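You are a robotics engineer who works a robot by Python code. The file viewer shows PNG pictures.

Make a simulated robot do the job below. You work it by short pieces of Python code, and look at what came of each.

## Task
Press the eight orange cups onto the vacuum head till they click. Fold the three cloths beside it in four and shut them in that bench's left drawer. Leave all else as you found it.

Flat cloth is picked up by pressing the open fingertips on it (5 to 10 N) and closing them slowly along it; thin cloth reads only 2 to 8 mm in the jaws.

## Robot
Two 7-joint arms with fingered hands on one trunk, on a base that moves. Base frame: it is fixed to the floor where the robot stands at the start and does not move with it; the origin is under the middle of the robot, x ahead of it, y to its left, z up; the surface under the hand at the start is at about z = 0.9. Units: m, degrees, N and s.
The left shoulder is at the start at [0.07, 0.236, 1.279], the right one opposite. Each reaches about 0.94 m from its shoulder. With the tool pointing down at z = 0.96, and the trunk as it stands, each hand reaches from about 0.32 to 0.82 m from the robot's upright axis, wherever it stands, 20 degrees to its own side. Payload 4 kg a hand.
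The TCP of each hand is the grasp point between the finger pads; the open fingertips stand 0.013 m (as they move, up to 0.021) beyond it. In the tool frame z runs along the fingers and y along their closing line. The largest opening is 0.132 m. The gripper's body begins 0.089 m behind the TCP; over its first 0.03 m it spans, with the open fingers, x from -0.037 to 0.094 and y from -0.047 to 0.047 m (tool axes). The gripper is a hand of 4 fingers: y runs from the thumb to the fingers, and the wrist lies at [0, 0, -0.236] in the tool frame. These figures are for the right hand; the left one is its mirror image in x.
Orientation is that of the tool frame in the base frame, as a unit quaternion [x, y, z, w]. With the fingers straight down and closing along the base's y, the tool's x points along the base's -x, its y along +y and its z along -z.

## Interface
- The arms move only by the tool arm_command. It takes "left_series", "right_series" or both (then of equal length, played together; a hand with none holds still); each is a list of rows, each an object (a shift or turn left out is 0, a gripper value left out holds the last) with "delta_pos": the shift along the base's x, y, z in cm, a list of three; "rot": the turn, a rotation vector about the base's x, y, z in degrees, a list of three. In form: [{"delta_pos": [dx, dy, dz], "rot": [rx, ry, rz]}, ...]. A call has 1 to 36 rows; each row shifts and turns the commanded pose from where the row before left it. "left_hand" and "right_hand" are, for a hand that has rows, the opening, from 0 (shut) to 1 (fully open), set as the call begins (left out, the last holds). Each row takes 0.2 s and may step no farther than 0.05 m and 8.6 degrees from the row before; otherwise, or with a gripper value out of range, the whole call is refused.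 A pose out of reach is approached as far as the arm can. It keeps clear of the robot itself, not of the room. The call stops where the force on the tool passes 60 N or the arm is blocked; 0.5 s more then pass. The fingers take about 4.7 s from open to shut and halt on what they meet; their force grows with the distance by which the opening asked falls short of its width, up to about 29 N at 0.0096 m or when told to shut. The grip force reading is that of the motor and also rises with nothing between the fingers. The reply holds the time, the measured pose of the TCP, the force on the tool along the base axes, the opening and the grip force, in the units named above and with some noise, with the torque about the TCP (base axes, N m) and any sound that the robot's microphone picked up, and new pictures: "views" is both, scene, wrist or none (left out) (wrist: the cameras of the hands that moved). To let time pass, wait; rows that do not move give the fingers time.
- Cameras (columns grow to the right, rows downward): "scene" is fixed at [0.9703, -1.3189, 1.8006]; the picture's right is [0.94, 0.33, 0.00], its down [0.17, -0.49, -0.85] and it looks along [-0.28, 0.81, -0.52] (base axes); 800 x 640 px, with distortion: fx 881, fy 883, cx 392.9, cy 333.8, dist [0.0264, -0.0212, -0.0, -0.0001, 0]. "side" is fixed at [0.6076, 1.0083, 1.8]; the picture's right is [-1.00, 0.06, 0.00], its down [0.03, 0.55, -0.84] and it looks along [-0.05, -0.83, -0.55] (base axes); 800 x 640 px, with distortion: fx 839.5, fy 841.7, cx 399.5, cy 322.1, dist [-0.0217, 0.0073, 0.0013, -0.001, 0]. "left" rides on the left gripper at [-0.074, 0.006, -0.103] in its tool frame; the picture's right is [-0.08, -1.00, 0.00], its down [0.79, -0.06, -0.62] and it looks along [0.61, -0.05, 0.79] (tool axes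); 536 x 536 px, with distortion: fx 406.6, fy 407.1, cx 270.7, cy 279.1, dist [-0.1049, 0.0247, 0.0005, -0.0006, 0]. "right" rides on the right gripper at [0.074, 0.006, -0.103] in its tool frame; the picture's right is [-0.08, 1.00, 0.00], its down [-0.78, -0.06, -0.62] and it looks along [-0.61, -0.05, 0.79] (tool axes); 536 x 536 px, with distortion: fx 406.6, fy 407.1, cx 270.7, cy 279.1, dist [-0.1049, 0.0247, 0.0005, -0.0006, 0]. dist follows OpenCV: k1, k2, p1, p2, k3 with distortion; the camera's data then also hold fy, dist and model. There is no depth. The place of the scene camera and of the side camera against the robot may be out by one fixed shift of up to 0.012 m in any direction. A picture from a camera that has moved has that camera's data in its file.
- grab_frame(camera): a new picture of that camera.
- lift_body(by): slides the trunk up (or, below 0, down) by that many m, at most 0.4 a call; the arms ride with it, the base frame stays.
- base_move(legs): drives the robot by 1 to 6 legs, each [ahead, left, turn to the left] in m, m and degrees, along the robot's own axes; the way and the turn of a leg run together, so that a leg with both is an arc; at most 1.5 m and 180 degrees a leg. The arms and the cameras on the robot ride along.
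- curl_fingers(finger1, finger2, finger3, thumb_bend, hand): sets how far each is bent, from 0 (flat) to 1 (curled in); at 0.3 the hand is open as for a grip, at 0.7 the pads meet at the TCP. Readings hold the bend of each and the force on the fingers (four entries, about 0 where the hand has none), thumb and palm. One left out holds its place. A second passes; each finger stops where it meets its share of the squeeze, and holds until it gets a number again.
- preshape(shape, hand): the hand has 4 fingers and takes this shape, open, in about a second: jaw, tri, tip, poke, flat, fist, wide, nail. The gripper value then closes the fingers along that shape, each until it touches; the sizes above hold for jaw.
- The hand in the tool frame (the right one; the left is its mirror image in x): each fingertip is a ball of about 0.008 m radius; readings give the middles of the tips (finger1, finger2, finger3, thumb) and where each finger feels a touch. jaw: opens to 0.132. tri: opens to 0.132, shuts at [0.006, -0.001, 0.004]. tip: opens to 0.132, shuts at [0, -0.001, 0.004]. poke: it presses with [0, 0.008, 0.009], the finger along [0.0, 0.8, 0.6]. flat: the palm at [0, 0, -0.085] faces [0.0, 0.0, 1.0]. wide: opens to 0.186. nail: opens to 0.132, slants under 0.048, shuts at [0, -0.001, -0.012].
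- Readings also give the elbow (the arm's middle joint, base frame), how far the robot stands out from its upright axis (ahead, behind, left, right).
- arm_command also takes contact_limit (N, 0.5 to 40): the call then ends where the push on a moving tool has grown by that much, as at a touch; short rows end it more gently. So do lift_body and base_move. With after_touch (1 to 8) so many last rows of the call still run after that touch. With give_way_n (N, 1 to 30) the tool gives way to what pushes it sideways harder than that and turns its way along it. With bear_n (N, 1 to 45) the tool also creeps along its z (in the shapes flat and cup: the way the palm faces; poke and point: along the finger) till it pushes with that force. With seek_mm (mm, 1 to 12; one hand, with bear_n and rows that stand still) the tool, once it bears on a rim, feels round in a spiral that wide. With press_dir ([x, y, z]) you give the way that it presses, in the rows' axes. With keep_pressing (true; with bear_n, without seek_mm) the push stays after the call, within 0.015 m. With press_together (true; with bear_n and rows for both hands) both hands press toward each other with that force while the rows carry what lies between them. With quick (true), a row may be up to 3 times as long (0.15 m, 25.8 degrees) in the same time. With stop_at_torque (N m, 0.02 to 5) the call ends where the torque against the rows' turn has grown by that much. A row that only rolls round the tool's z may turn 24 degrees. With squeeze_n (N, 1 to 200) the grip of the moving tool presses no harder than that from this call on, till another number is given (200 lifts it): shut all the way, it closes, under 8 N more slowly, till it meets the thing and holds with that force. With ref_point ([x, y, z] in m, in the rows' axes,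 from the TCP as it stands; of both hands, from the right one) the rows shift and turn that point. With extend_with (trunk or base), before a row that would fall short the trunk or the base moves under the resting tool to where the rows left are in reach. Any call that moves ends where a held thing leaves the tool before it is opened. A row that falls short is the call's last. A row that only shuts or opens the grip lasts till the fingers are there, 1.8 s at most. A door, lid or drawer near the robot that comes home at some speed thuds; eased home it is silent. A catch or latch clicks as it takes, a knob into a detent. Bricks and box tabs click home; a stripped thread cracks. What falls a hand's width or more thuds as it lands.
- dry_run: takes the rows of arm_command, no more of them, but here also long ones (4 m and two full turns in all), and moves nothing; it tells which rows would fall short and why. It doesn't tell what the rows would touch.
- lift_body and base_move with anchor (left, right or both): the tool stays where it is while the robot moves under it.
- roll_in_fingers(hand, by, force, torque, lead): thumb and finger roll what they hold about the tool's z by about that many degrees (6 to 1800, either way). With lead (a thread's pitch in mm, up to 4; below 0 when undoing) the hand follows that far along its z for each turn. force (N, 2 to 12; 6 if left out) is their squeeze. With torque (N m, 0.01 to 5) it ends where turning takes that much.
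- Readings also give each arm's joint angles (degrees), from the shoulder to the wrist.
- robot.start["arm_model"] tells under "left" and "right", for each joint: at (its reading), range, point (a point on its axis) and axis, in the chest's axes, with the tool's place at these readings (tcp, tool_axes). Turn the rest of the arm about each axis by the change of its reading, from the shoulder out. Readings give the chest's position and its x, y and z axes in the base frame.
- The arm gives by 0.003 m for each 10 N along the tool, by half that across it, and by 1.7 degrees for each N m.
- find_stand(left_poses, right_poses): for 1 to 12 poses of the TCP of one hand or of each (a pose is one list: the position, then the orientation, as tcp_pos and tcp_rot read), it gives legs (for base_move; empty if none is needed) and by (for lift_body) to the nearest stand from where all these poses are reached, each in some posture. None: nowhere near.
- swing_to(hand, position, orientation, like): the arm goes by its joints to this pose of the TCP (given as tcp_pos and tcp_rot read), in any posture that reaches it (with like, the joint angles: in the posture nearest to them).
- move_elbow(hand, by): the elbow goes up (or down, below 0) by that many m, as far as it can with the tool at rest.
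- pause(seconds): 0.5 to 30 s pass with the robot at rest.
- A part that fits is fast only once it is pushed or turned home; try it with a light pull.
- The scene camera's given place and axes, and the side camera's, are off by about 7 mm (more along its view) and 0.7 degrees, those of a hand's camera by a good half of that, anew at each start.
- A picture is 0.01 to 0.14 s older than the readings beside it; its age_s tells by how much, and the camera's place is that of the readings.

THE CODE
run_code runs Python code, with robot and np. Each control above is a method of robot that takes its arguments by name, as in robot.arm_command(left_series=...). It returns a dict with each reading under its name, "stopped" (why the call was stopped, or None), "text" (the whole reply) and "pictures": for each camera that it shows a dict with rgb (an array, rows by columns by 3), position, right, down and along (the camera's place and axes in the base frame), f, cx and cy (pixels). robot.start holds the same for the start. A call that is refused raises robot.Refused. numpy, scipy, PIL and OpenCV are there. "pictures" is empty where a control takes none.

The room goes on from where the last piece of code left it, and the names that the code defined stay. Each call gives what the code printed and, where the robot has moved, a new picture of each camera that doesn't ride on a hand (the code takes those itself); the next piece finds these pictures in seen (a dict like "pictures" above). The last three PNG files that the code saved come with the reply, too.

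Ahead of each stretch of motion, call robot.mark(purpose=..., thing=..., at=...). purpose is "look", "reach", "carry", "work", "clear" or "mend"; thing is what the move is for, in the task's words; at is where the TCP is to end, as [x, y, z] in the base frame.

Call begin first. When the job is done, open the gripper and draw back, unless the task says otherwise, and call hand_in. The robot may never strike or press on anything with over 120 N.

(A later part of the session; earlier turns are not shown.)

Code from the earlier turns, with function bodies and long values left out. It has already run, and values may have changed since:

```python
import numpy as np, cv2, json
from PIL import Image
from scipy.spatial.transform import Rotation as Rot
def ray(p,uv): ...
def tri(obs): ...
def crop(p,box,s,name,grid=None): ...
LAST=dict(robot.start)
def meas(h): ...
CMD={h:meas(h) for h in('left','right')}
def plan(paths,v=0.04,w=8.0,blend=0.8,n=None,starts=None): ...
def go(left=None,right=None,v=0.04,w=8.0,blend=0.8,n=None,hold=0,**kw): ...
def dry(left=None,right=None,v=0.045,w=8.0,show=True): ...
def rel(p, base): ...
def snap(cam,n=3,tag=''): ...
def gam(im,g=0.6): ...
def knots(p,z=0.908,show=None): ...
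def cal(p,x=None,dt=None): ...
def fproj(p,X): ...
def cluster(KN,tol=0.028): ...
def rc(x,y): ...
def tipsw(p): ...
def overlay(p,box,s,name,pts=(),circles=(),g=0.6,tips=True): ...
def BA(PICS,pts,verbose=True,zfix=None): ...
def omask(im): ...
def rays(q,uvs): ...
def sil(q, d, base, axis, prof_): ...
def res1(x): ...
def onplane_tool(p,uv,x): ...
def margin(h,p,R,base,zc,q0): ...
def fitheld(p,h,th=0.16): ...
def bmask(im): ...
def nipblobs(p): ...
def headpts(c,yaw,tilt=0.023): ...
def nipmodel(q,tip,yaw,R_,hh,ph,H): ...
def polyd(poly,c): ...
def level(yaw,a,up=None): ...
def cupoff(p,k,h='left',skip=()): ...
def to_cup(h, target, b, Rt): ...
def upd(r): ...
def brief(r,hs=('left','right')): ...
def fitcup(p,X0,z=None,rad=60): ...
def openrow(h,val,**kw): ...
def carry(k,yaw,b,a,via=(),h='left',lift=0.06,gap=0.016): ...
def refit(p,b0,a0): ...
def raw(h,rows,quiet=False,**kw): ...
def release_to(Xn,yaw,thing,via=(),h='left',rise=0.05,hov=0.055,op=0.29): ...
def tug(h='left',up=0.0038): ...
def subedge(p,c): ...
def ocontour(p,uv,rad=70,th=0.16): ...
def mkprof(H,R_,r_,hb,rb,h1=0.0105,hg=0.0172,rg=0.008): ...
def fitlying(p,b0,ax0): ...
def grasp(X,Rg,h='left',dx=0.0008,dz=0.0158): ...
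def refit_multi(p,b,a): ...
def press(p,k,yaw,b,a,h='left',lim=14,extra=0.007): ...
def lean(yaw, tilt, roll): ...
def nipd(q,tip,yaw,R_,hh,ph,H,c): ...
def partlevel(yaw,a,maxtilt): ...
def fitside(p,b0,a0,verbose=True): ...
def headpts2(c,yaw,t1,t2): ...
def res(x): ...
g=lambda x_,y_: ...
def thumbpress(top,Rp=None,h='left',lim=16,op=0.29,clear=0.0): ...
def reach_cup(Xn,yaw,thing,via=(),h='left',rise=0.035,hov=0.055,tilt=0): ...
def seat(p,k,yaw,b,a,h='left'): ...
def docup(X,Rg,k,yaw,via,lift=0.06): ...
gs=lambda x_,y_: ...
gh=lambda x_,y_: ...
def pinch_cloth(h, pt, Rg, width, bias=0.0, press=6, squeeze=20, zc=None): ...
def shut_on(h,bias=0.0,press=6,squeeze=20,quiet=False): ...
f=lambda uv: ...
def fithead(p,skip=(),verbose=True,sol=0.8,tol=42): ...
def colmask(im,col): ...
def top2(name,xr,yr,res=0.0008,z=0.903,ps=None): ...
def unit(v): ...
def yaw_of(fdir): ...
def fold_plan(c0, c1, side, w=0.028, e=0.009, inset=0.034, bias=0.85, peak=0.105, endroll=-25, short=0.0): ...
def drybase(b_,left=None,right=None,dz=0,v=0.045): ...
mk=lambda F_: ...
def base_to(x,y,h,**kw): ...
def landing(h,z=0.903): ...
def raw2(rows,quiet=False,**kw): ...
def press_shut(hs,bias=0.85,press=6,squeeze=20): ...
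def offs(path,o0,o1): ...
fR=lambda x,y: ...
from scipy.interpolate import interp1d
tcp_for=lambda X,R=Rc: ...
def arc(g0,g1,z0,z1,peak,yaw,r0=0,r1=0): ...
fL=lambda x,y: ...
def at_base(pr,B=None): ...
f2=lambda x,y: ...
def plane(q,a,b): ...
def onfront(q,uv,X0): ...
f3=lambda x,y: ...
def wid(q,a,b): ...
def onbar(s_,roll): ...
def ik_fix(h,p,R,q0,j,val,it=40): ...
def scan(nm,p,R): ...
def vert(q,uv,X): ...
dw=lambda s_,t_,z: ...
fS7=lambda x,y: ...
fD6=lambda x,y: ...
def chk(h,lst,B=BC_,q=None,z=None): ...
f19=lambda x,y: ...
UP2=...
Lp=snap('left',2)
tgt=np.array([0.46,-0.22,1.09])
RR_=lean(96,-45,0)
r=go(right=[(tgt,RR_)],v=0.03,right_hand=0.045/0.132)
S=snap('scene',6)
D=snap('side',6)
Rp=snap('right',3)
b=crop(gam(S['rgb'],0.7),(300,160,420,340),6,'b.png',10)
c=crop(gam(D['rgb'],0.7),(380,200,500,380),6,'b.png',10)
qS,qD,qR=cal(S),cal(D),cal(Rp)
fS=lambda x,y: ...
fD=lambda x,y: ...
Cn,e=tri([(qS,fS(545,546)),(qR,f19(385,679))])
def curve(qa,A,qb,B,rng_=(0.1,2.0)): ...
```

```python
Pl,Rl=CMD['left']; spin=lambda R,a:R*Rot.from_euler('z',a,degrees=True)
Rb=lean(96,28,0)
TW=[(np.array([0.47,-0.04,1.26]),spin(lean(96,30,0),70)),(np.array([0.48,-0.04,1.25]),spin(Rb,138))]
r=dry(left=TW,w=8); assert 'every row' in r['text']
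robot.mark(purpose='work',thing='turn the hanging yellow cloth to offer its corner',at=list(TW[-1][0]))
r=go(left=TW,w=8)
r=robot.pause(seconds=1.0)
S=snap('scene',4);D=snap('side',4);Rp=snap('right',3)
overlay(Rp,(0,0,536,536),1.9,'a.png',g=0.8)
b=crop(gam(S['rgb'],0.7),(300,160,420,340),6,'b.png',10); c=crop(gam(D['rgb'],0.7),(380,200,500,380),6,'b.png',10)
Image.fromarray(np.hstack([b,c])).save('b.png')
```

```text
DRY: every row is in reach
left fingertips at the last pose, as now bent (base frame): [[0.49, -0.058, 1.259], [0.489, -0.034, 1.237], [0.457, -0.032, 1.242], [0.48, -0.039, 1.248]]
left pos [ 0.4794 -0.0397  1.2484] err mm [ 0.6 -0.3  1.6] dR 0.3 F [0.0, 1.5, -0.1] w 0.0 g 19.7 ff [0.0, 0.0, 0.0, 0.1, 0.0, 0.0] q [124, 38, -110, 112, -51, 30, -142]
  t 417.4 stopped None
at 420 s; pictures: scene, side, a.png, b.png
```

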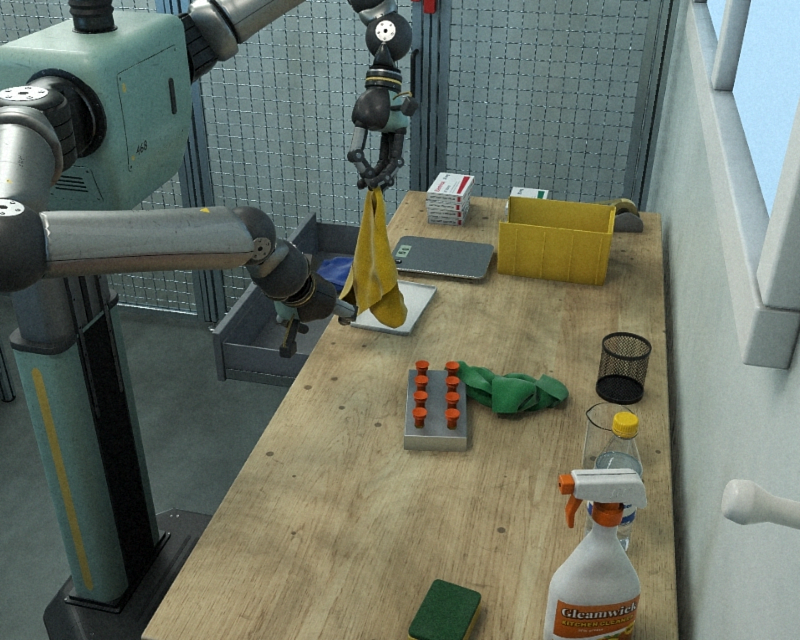

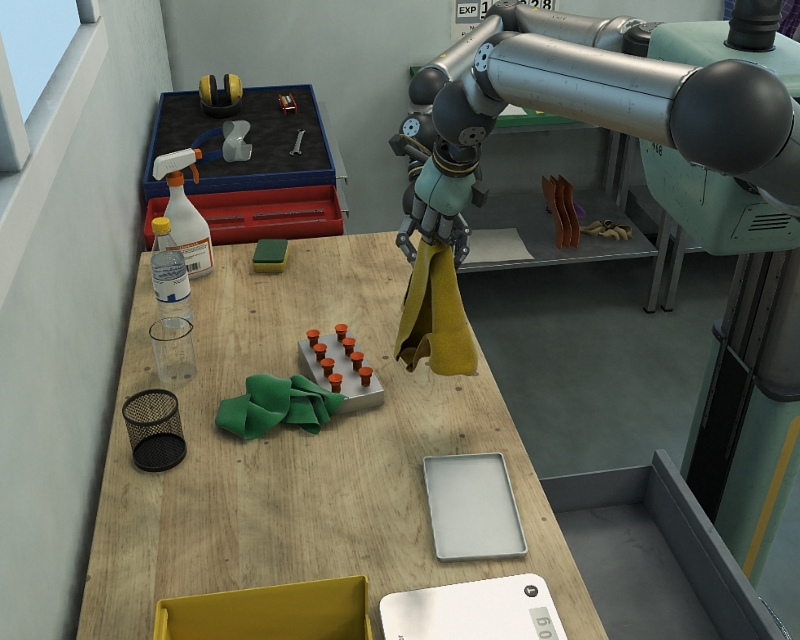

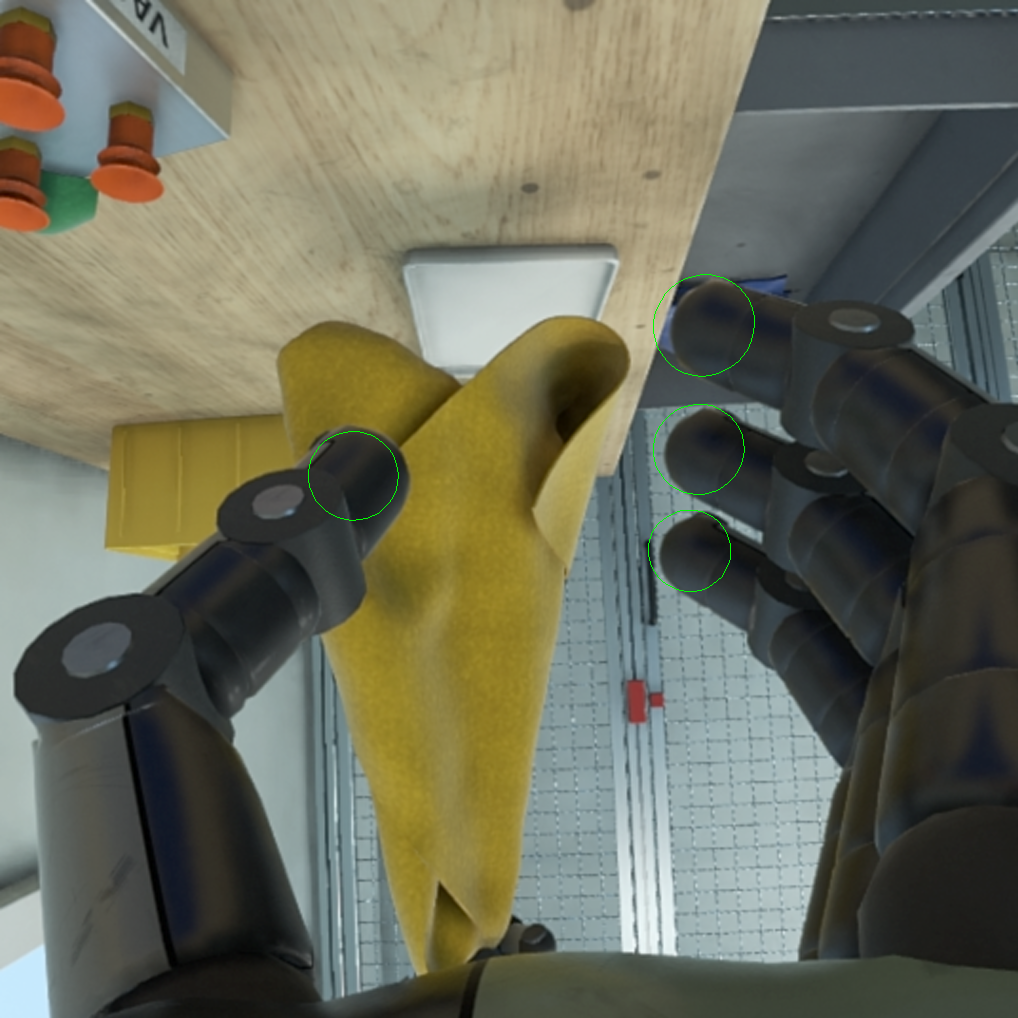

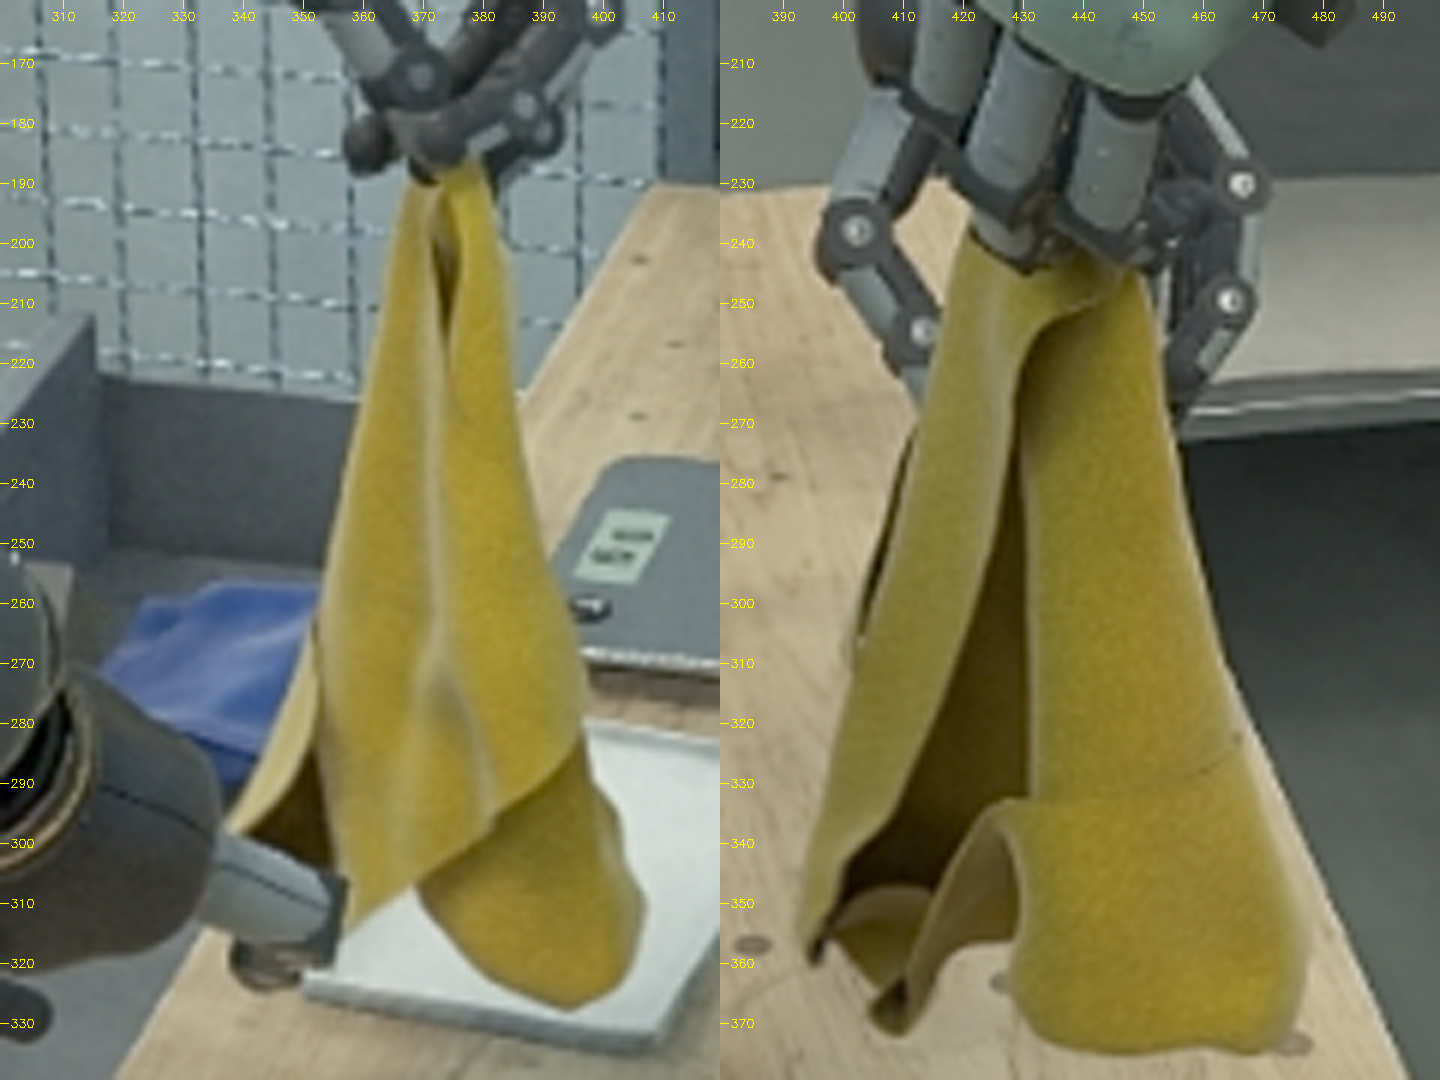

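```python
qS,qD,qR=cal(S),cal(D),cal(Rp)
crop(gam(Rp['rgb'],0.7),(230,150,350,330),6,'a.png',10)
crop(gam(snap('scene',10)['rgb'],0.6),(330,245,380,320),14,'b.png',5)
Ed=curve(qR,[f19(*p) for p in [(533,511),(545,480),(563,447),(590,415),(615,388),(628,360)]],qS,[fS(*p) for p in [(322,650),(318,700),(305,760),(280,795),(235,830),(200,860)]],(0.1,0.5))
print(meas('right')[0],qR['position'])
```

```text
[ 0.456 -0.161  1.087] 0.01
[ 0.447 -0.106  1.069] 0.01
[ 0.435 -0.059  1.048] 0.37
[ 0.415 -0.009  1.022] 0.0
[ 0.406 -0.024  1.014] 0.01
[0.376 0.081 0.965] 0.39
[ 0.4616 -0.2217  1.0898] [ 0.47196459 -0.3526575   1.11419737]
at 420 s; pictures: a.png, b.png
```

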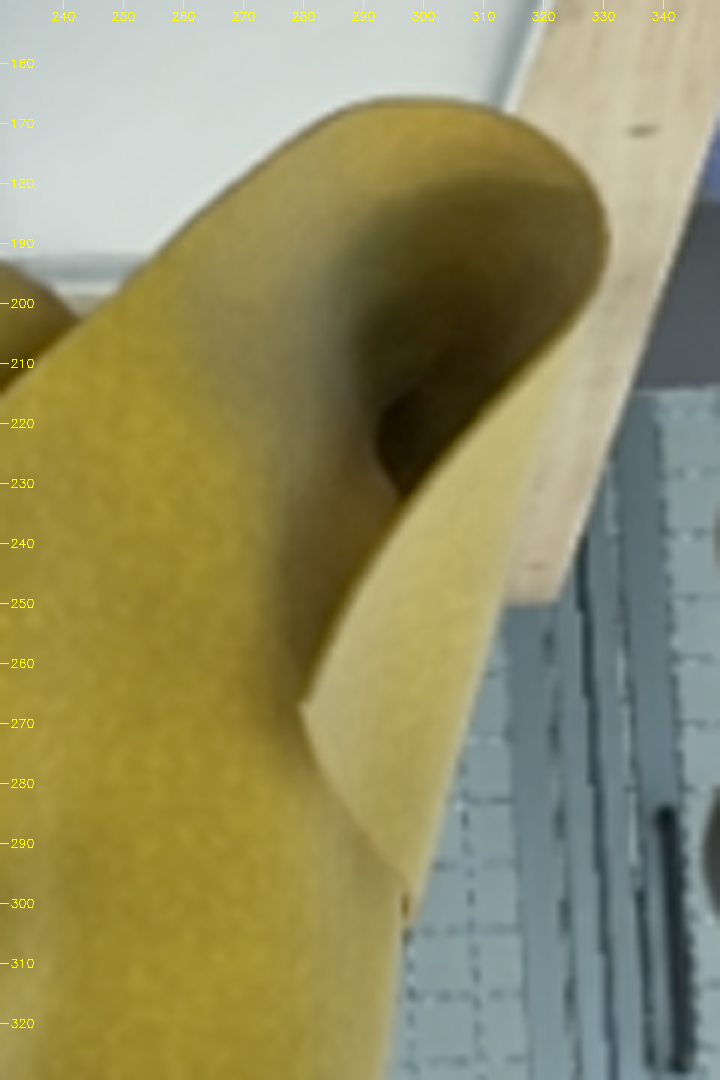

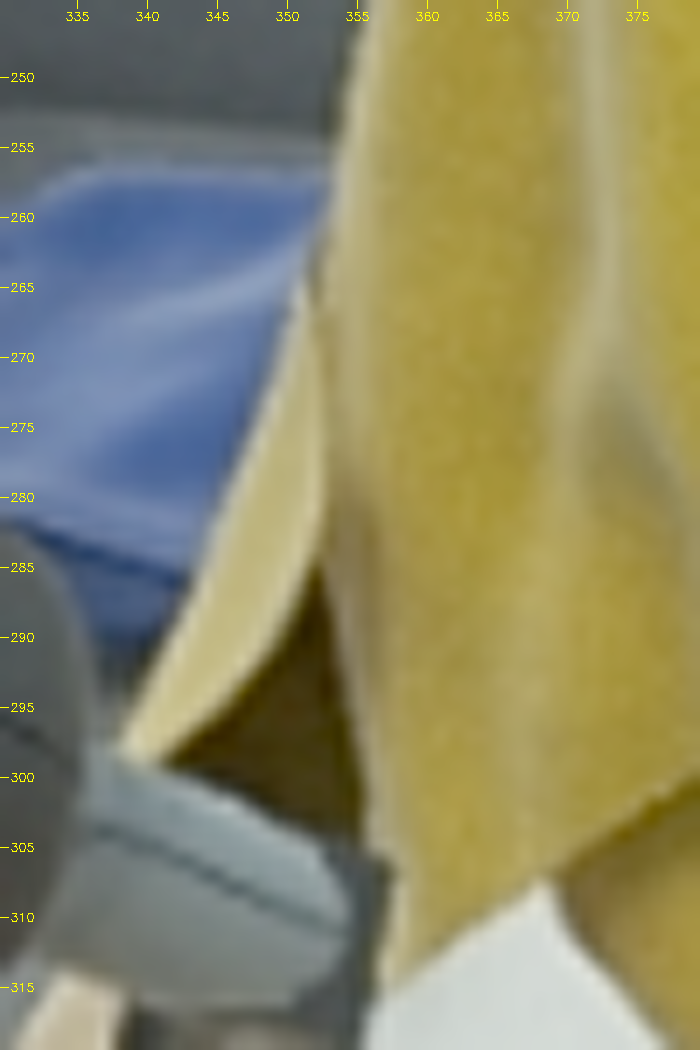

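```python
for nm,uv in [('corner',(279.5,266.5)),('edge mid',(297,234)),('loop outer',(330.5,190)),('top edge end',(298,298)),('loop bottom',(298,166))]:
    o,d=ray(qR,uv); print(nm)
    for y in (-0.14,-0.11,-0.08,-0.05,-0.02):
        X=o+d*(y-o[1])/d[1]; print('  ',X.round(3),'scene',fproj(qS,X)[0].round(1),'side',fproj(qD,X)[0].round(1))
```

```text
corner
   [ 0.455 -0.14   1.083] scene [338.7 297.8] side [445.5 292.7]
   [ 0.453 -0.11   1.078] scene [344.3 291.8] side [449.1 304.7]
   [ 0.45  -0.08   1.074] scene [349.6 286. ] side [452.7 317.2]
   [ 0.448 -0.05   1.069] scene [354.8 280.4] side [456.5 330.1]
   [ 0.445 -0.02   1.065] scene [359.8 275. ] side [460.5 343.5]
edge mid
   [ 0.445 -0.14   1.065] scene [333.3 305.8] side [451.5 301.4]
   [ 0.441 -0.11   1.059] scene [338.2 300.8] side [456.  314.7]
   [ 0.437 -0.08   1.052] scene [342.9 296. ] side [460.6 328.5]
   [ 0.433 -0.05   1.045] scene [347.4 291.3] side [465.3 342.7]
   [ 0.429 -0.02   1.038] scene [351.8 286.8] side [470.3 357.4]
loop outer
   [ 0.425 -0.14   1.041] scene [323.  316.2] side [463.  313.2]
   [ 0.418 -0.11   1.031] scene [326.6 312.5] side [469.3 328.2]
   [ 0.411 -0.08   1.021] scene [330.  308.9] side [475.7 343.7]
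   [ 0.405 -0.05   1.011] scene [333.4 305.5] side [482.2 359.6]
   [ 0.398 -0.02   1.   ] scene [336.5 302.2] side [489. 376.]
top edge end
   [ 0.446 -0.14   1.1  ] scene [333.4 287.9] side [451.2 283.4]
   [ 0.443 -0.11   1.098] scene [338.4 280.6] side [455.7 294.1]
   [ 0.439 -0.08   1.096] scene [343.2 273.7] side [460.4 305.2]
   [ 0.435 -0.05   1.094] scene [347.8 266.9] side [465.2 316.6]
   [ 0.432 -0.02   1.092] scene [352.3 260.4] side [470.2 328.5]
loop bottom
   [ 0.442 -0.14   1.027] scene [332.6 325.1] side [452.5 320.8]
   [ 0.437 -0.11   1.015] scene [337.3 322.5] side [457.1 337. ]
   [ 0.433 -0.08   1.002] scene [341.8 319.9] side [461.8 353.6]
   [ 0.429 -0.05   0.99 ] scene [346.2 317.5] side [466.6 370.6]
   [ 0.425 -0.02   0.978] scene [350.3 315.1] side [471.5 388.1]
at 420 s; pictures: none, as the robot has not moved
```

```python
def frame(z,y):
    z=unit(np.array(z,float)); y=np.array(y,float); y=unit(y-z*(y@z)); return Rot.from_matrix(np.c_[np.cross(y,z),y,z])
Rg=frame([-0.12,0.88,-0.45],[-0.80,0.1,0.58]); WG=0.03; tt=np.array([0,-(WG/2+0.010),0.004])
mouth=np.array([0.431,-0.066,1.034]); za=Rg.apply([0,0,1])
pre=mouth-za*0.04-Rg.apply(tt); print(pre)
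r=dry(right=[(pre,Rg),(pre+za*0.06,None)],v=0.03); assert 'every row' in r['text']
robot.mark(purpose='reach',thing='free corner of the hanging yellow cloth',at=list((pre+za*0.055).round(3)))
r=go(right=[(pre,Rg)],v=0.025,w=7,right_hand=WG/0.132)
S=snap('scene',4);D=snap('side',4);Rp2=snap('right',3)
overlay(Rp2,(0,0,536,536),1.9,'a.png',g=0.7,pts=[mouth,[0.449,-0.063,1.071],[0.435,-0.06,1.048]])
b=crop(gam(S['rgb'],0.7),(300,220,420,360),6,'b.png',10); c=crop(gam(D['rgb'],0.7),(380,250,500,390),6,'b.png',10)
Image.fromarray(np.hstack([b,c])).save('b.png')
```

```text
[ 0.41586904 -0.10063885  1.06764824]
DRY: every row is in reach
right fingertips at the last pose, as now bent (base frame): [[0.372, -0.049, 1.037], [0.385, -0.039, 1.054], [0.398, -0.03, 1.07], [0.435, -0.051, 1.02]]
right pos [ 0.4171 -0.102   1.067 ] err mm [-1.2  1.4  0.6] dR 0.5 F [-0.9, -4.3, 0.1] w 0.0306 g 0.1 ff [0.0, 0.1, 0.0, 0.0, 0.1, 0.0] q [70, 58, -97, 117, -22, 19, 2]
  t 421.7 stopped None
at 422 s; pictures: scene, side, a.png, b.png
```

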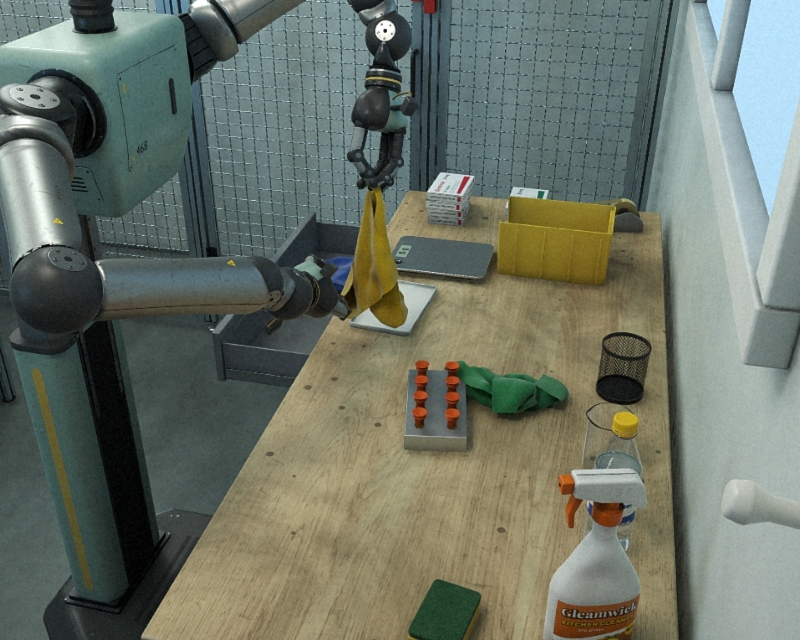

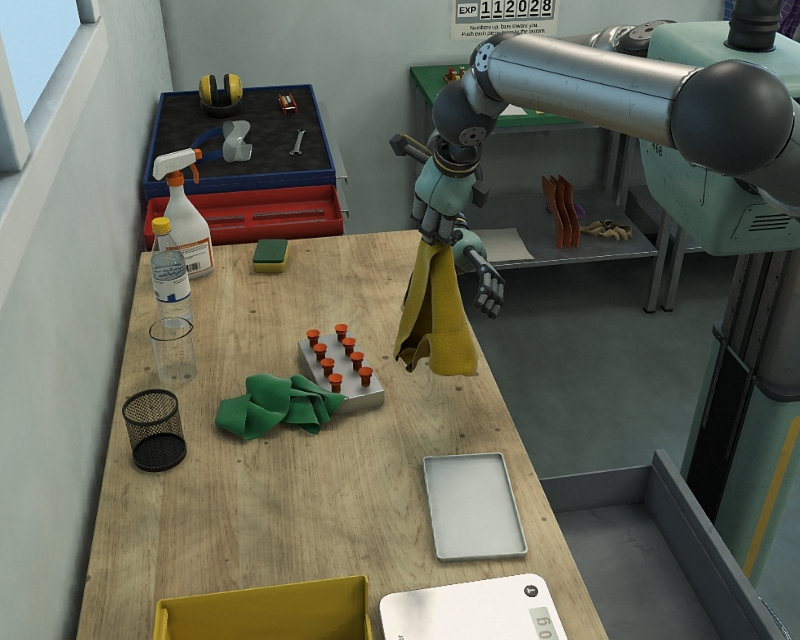

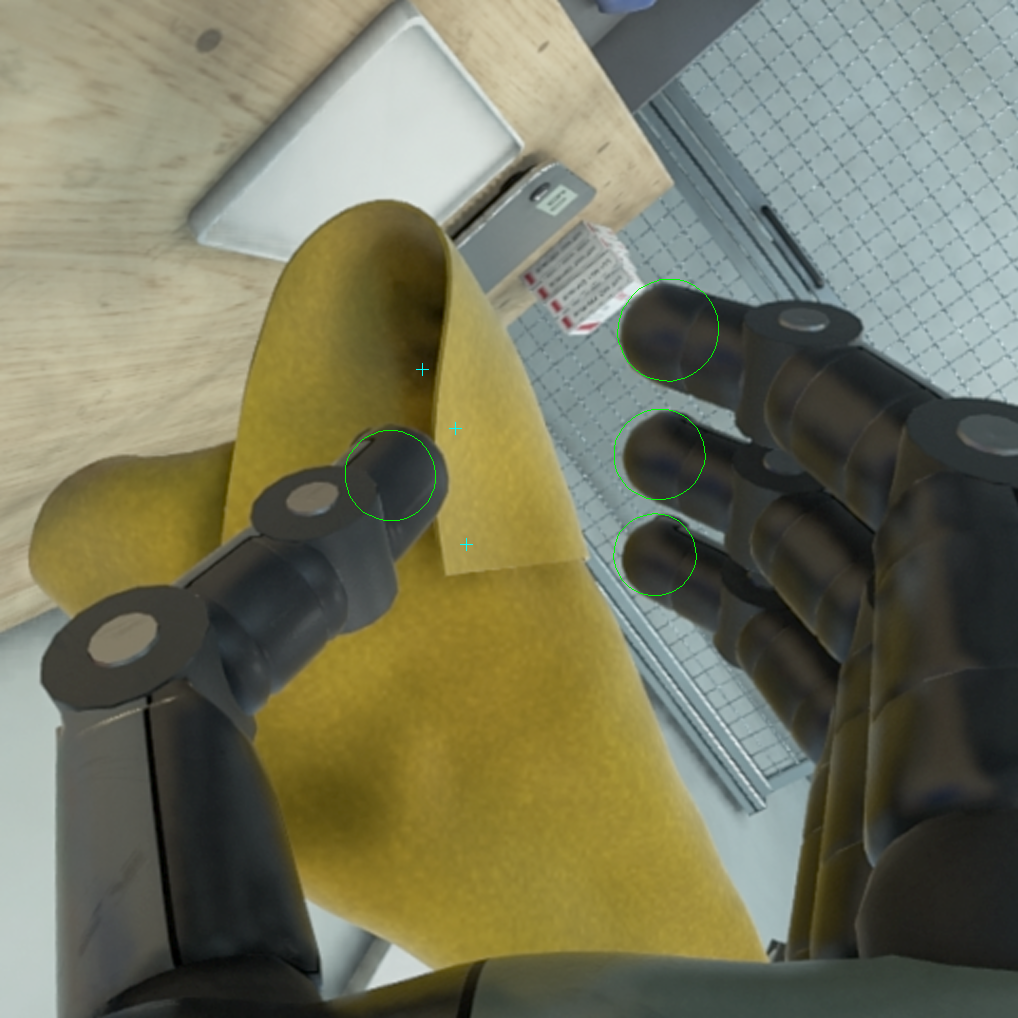

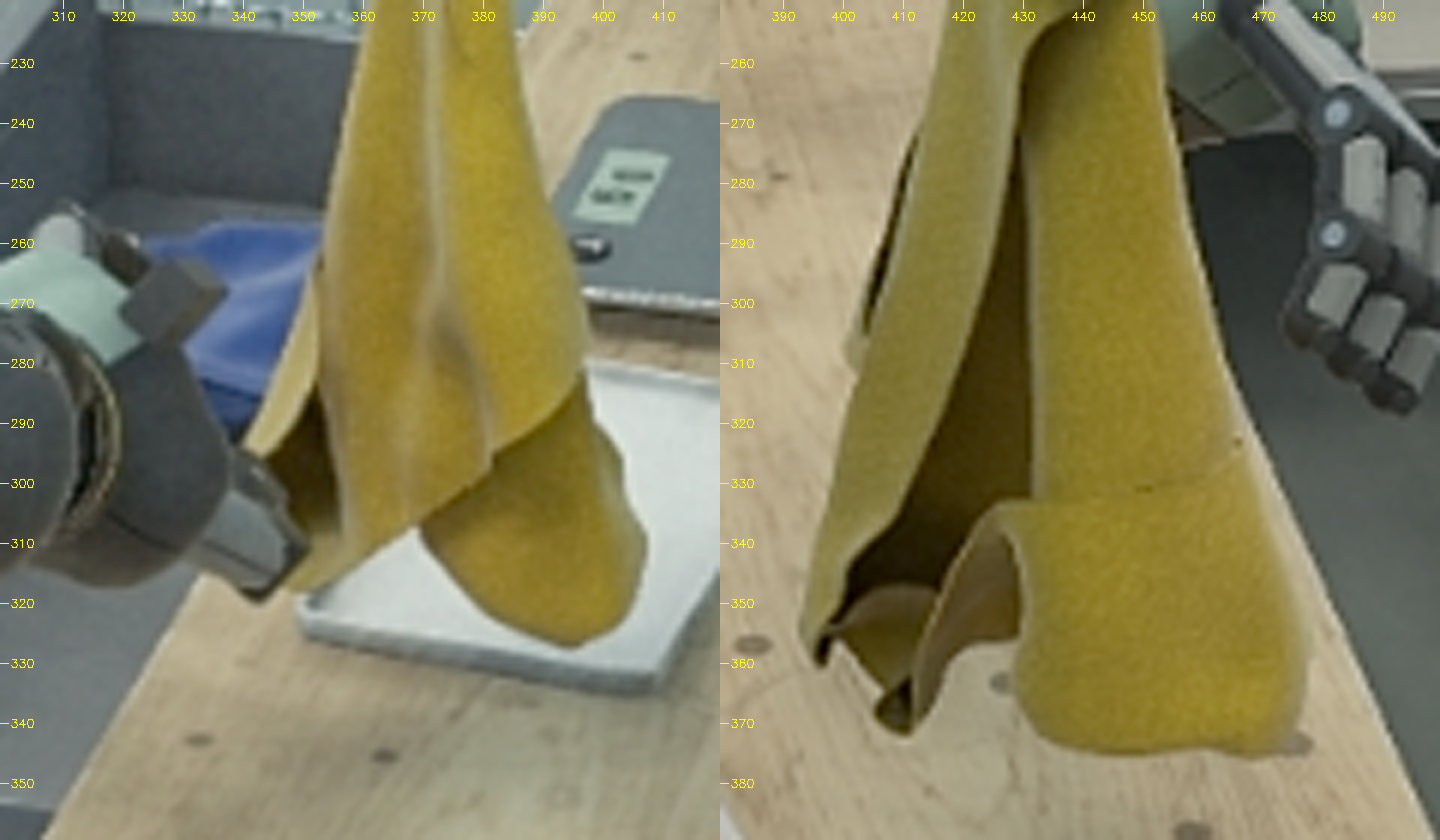

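```python
q2=cal(Rp2); P_,R_=meas('right'); tool=lambda X:R_.inv().apply(np.array(X)-P_)
Cn,e=tri([(qR,(279.5,266.5)),(q2,f19(446,575))]); print(Cn,e,tool(Cn).round(4))
Ed=curve(qR,[(283,256),(289,245),(297,234),(308,221),(320,209),(329,197),(328,180),(315,169),(298,166),(280,172),(262,186),(245,203)],q2,[f19(*p) for p in [(446,575),(437,520),(434,460),(437,400),(444,330),(448,270),(443,232),(425,210),(385,200),(340,212),(300,245),(272,300),(250,365),(236,440),(224,530)]],(0.2,0.45))
print(tool(Ed).round(3)); print(LAST['right_fingertips'])
Tp=curve(qR,[(284,276),(290,286),(297,295)],q2,[f19(446,575),f19(515,568),f19(586,559)],(0.2,0.45)); print(tool(Tp).round(3))
```

```text
[ 0.45036585 -0.08009894  1.07345182] [0.0003, 0.0003] [-0.0329 -0.0199  0.0122]
[ 0.447 -0.078  1.066] 0.45
[ 0.443 -0.077  1.059] 0.32
[ 0.437 -0.078  1.051] 0.23
[ 0.428 -0.078  1.042] 0.1
[ 0.42  -0.081  1.035] 0.5
[ 0.412 -0.078  1.025] 0.4
[ 0.428 -0.151  1.04 ] 0.33
[ 0.418 -0.062  0.998] 0.17
[ 0.434 -0.087  1.005] 0.17
[0.434 0.046 0.957] 0.11
[ 0.46  -0.088  1.019] 0.17
[ 0.472 -0.094  1.033] 0.31
[[-0.027 -0.021  0.018]
 [-0.02  -0.021  0.023]
 [-0.011 -0.021  0.026]
 [ 0.    -0.019  0.031]
 [ 0.012 -0.017  0.033]
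 [ 0.021 -0.015  0.041]
 [ 0.034 -0.032 -0.033]
 [ 0.03  -0.032  0.066]
 [ 0.027 -0.046  0.039]
 [ 0.002 -0.051  0.178]
 [ 0.003 -0.059  0.028]
 [-0.011 -0.062  0.016]]
[[0.0231, 0.0231, 0.005], [-0.0002, 0.0225, 0.0046], [-0.0235, 0.0226, 0.0046], [0.0001, -0.0252, 0.0025]]
[ 0.446 -0.068  1.079] 0.11
[ 0.441 -0.056  1.085] 0.09
[ 0.435 -0.045  1.091] 0.07
[[-0.04  -0.012  0.021]
 [-0.046 -0.002  0.029]
 [-0.052  0.008  0.037]]
at 422 s; pictures: none, as the robot has not moved
```

```python
P0,R0_=CMD['right']
r=go(right=[(P0+R0_.apply([0.005,-0.013,0.014]),None),(P0+R0_.apply([0.001,-0.012,0.030]),None),(P0+R0_.apply([-0.008,-0.009,0.039]),None)],v=0.007)
Rp3=snap('right',1); overlay(Rp3,(0,0,536,536),1.9,'a.png',g=0.7);
```

```text
right pos [ 0.4241 -0.0655  1.0502] err mm [-1.1  1.3  0.5] dR 0.4 F [-1.1, -4.4, 0.4] w 0.0306 g 0.0 ff [0.0, 0.0, 0.1, 0.0, 0.0, 0.1] q [69, 51, -98, 113, -21, 16, 2]
  t 424.0 stopped None
at 424 s; pictures: scene, side, a.png
```

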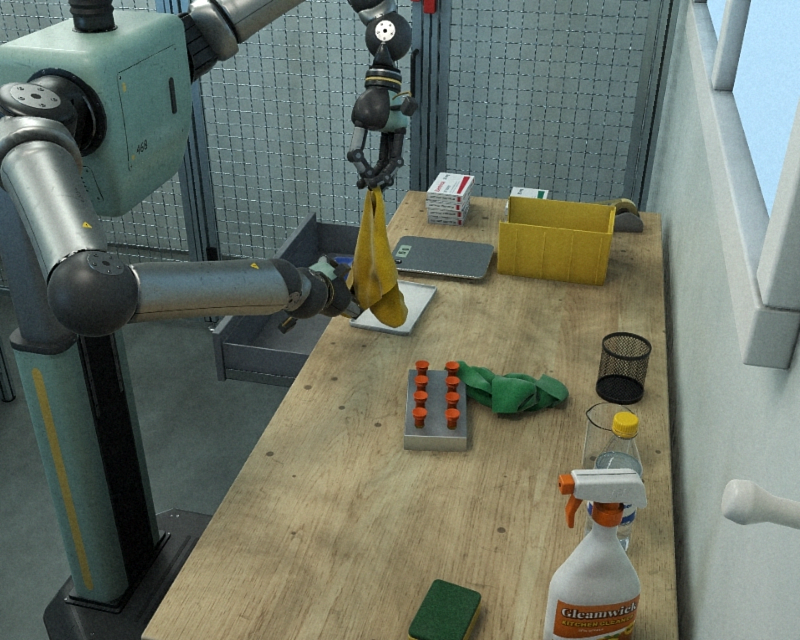

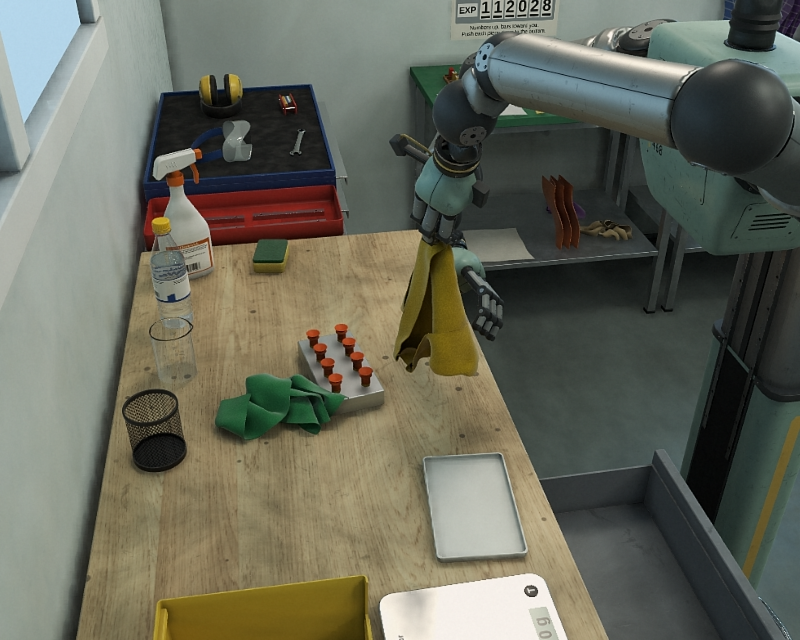

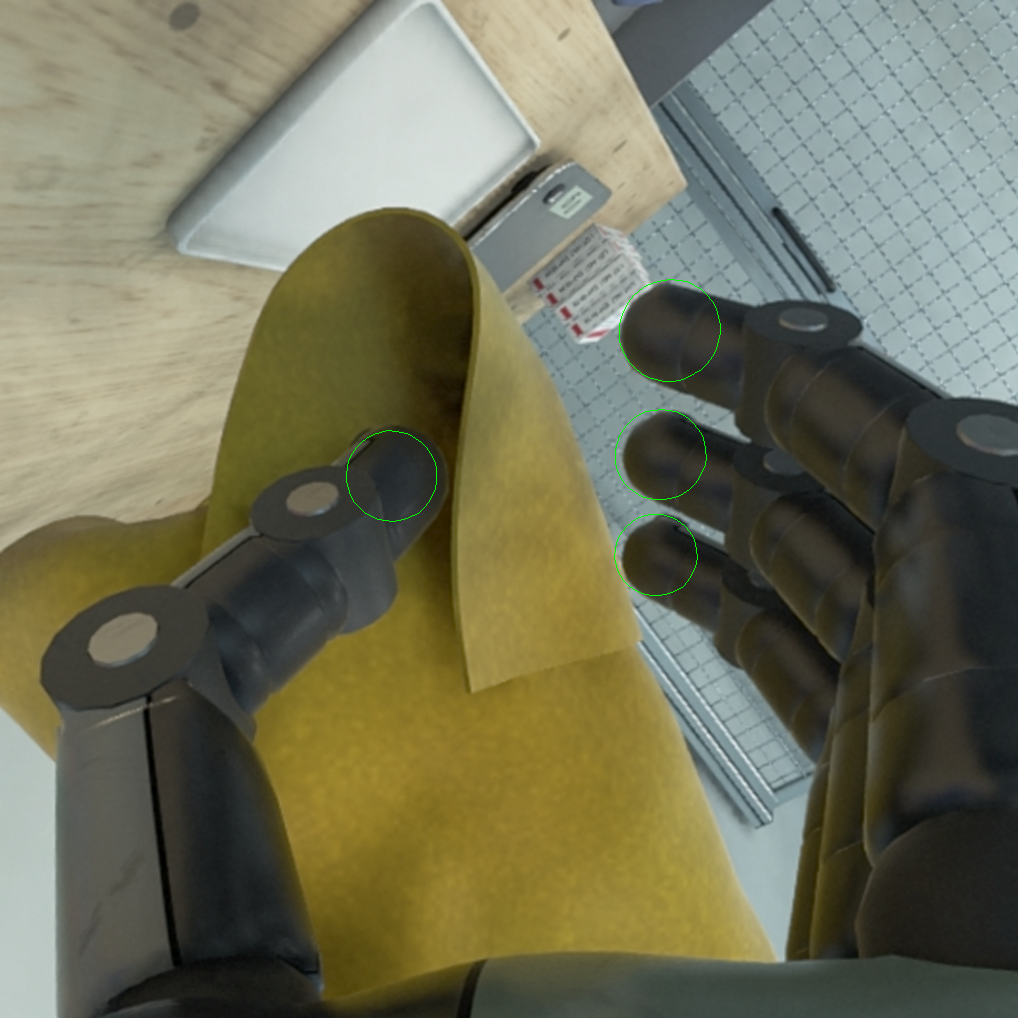

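```python
P0,R0_=CMD['right']
r=go(right=[(P0+R0_.apply([-0.004,0,0.003]),None)],n=3,hold=5,right_hand=0.0,squeeze_n=20)
S=snap('scene',2);D=snap('side',2);Rp3=snap('right',1); overlay(Rp3,(0,0,536,536),1.9,'a.png',g=0.7); print(LAST['right_bend'])
```

```text
right pos [ 0.426  -0.0614  1.0511] err mm [-1.1  1.6  1. ] dR 0.3 F [-1.6, -4.1, 0.4] w 0.0 g 19.8 ff [0.1, 0.0, 0.0, 0.0, 0.0, 0.1] q [69, 50, -98, 113, -21, 16, 3]
  t 426.0 stopped None 
[0.74, 0.7, 0.74, 0.7]
at 427 s; pictures: scene, side, a.png
```

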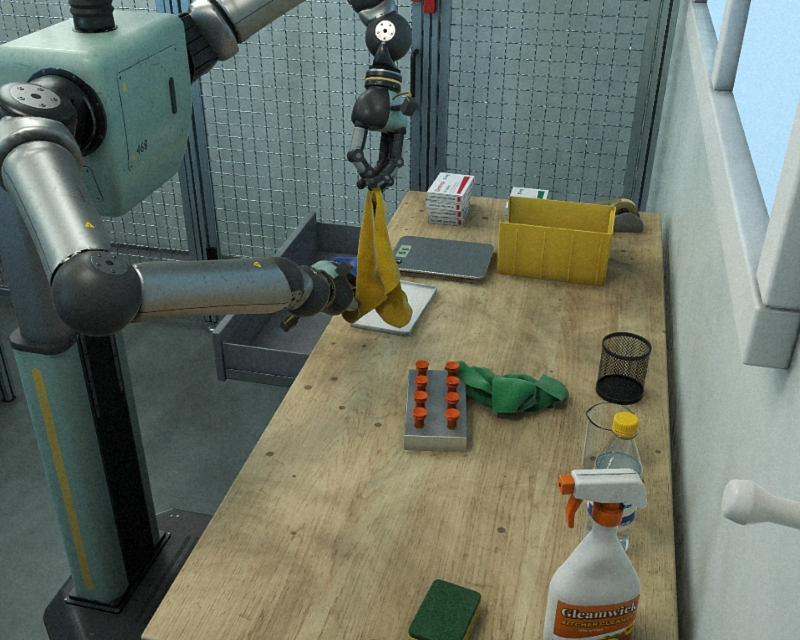

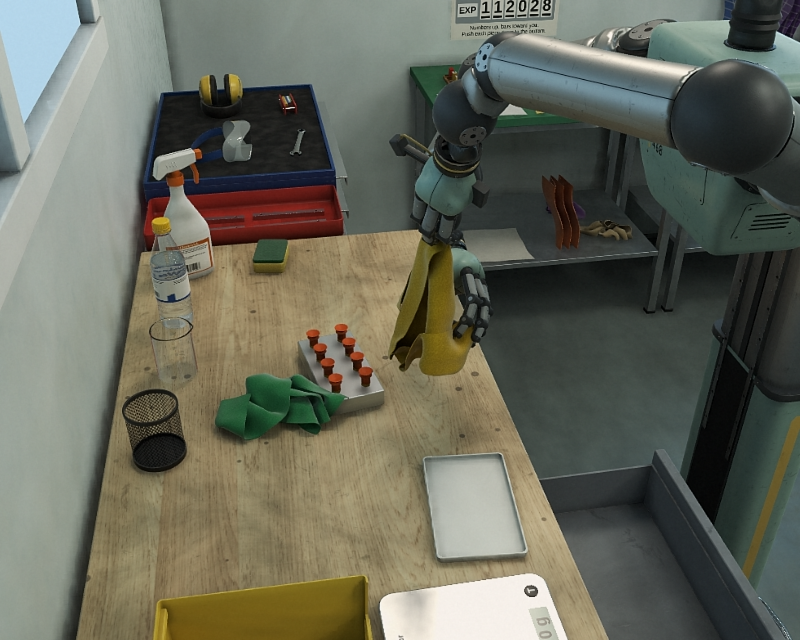

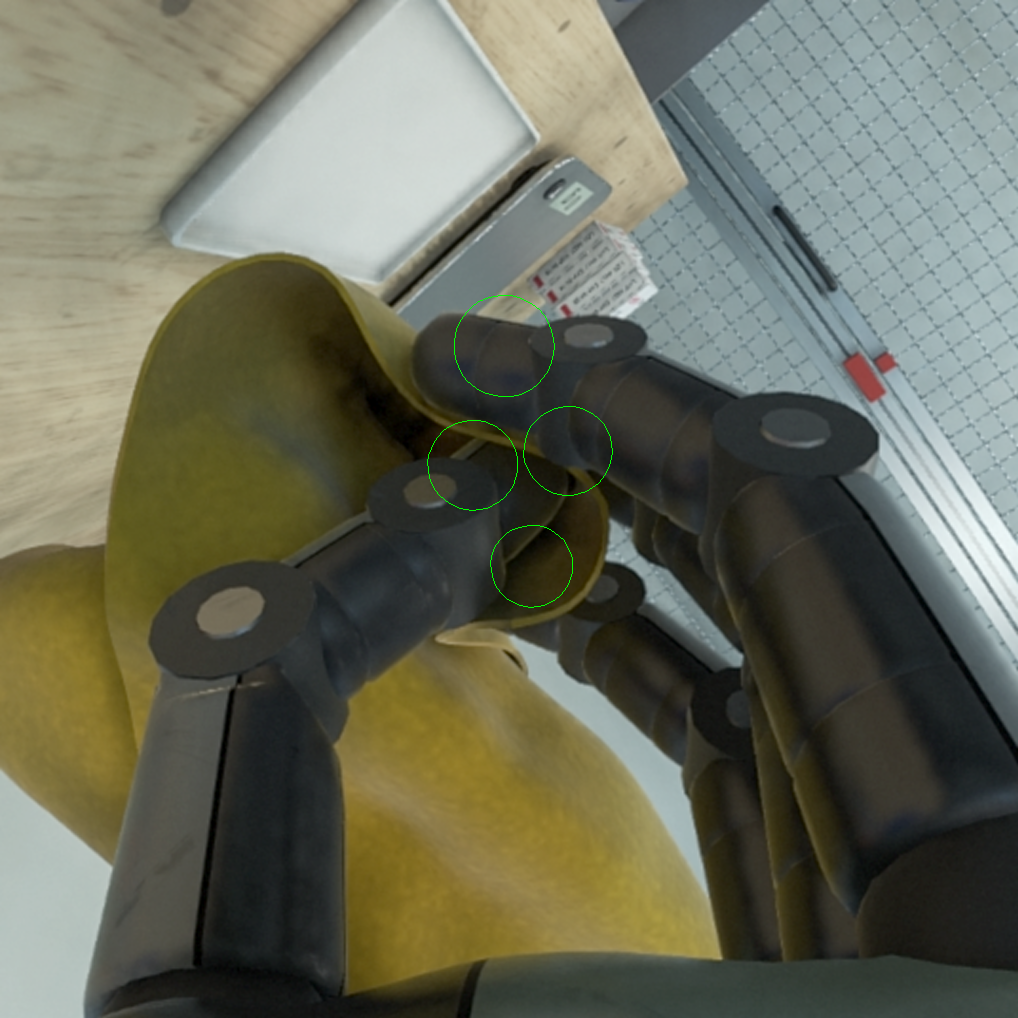

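```python
SWR=[(np.array([0.43,-0.13,1.07]),lean(96,-55,15)),(np.array([0.45,-0.19,1.17]),lean(96,-45,0))]
SWL=[(np.array([0.47,0.0,1.225]),spin(lean(96,32,0),90)),(np.array([0.45,0.05,1.17]),spin(lean(96,40,0),30))]
r=dry(left=SWL,right=SWR,v=0.02,w=8); assert 'every row' in r['text']
ps=plan({'left':SWL,'right':SWR},0.02,8); print(max(np.linalg.norm(a[0]-b[0]) for a,b in zip(ps['left'],ps['right'])))
robot.mark(purpose='work',thing='pull the yellow cloth open',at=list(SWR[-1][0]))
r=go(left=SWL,right=SWR,v=0.02,w=8)
r=robot.pause(seconds=0.6)
S=snap('scene',3);D=snap('side',3);Rp=snap('right',1);Lp=snap('left',1)
Image.fromarray(np.hstack([overlay(Lp,(0,0,536,536),1.5,None,g=0.8),overlay(Rp,(0,0,536,536),1.5,None,g=0.8)])).save('a.png')
b=crop(gam(S['rgb'],0.7),(280,180,440,360),5,'b.png',10); c=crop(gam(D['rgb'],0.7),(370,220,530,400),5,'b.png',10)
Image.fromarray(np.hstack([b,c])).save('b.png')
```

```text
DRY: every row is in reach
left fingertips at the last pose, as now bent (base frame): [[0.466, 0.064, 1.158], [0.436, 0.049, 1.157], [0.446, 0.031, 1.183], [0.446, 0.051, 1.167]]
right fingertips at the last pose, as now bent (base frame): [[0.463, -0.207, 1.153], [0.442, -0.187, 1.164], [0.458, -0.175, 1.185], [0.455, -0.19, 1.168]]
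0.24
left pos [0.4487 0.05   1.1687] err mm [1.3 0.  1.3] dR 0.3 F [-0.9, 0.9, -0.8] w 0.0 g 19.9 ff [0.0, 0.1, 0.1, 0.0, 0.1, 0.0] q [105, 63, -104, 119, -50, 26, -53]
right pos [ 0.4509 -0.191   1.1696] err mm [-0.9  1.   0.4] dR 0.3 F [-0.4, -4.9, 0.3] w 0.0 g 20.3 ff [0.0, 0.1, 0.0, 0.0, 0.0, 0.0] q [97, 65, -97, 123, -48, 24, -23]
  t 431.2 stopped None
at 432 s; pictures: scene, side, a.png, b.png
```

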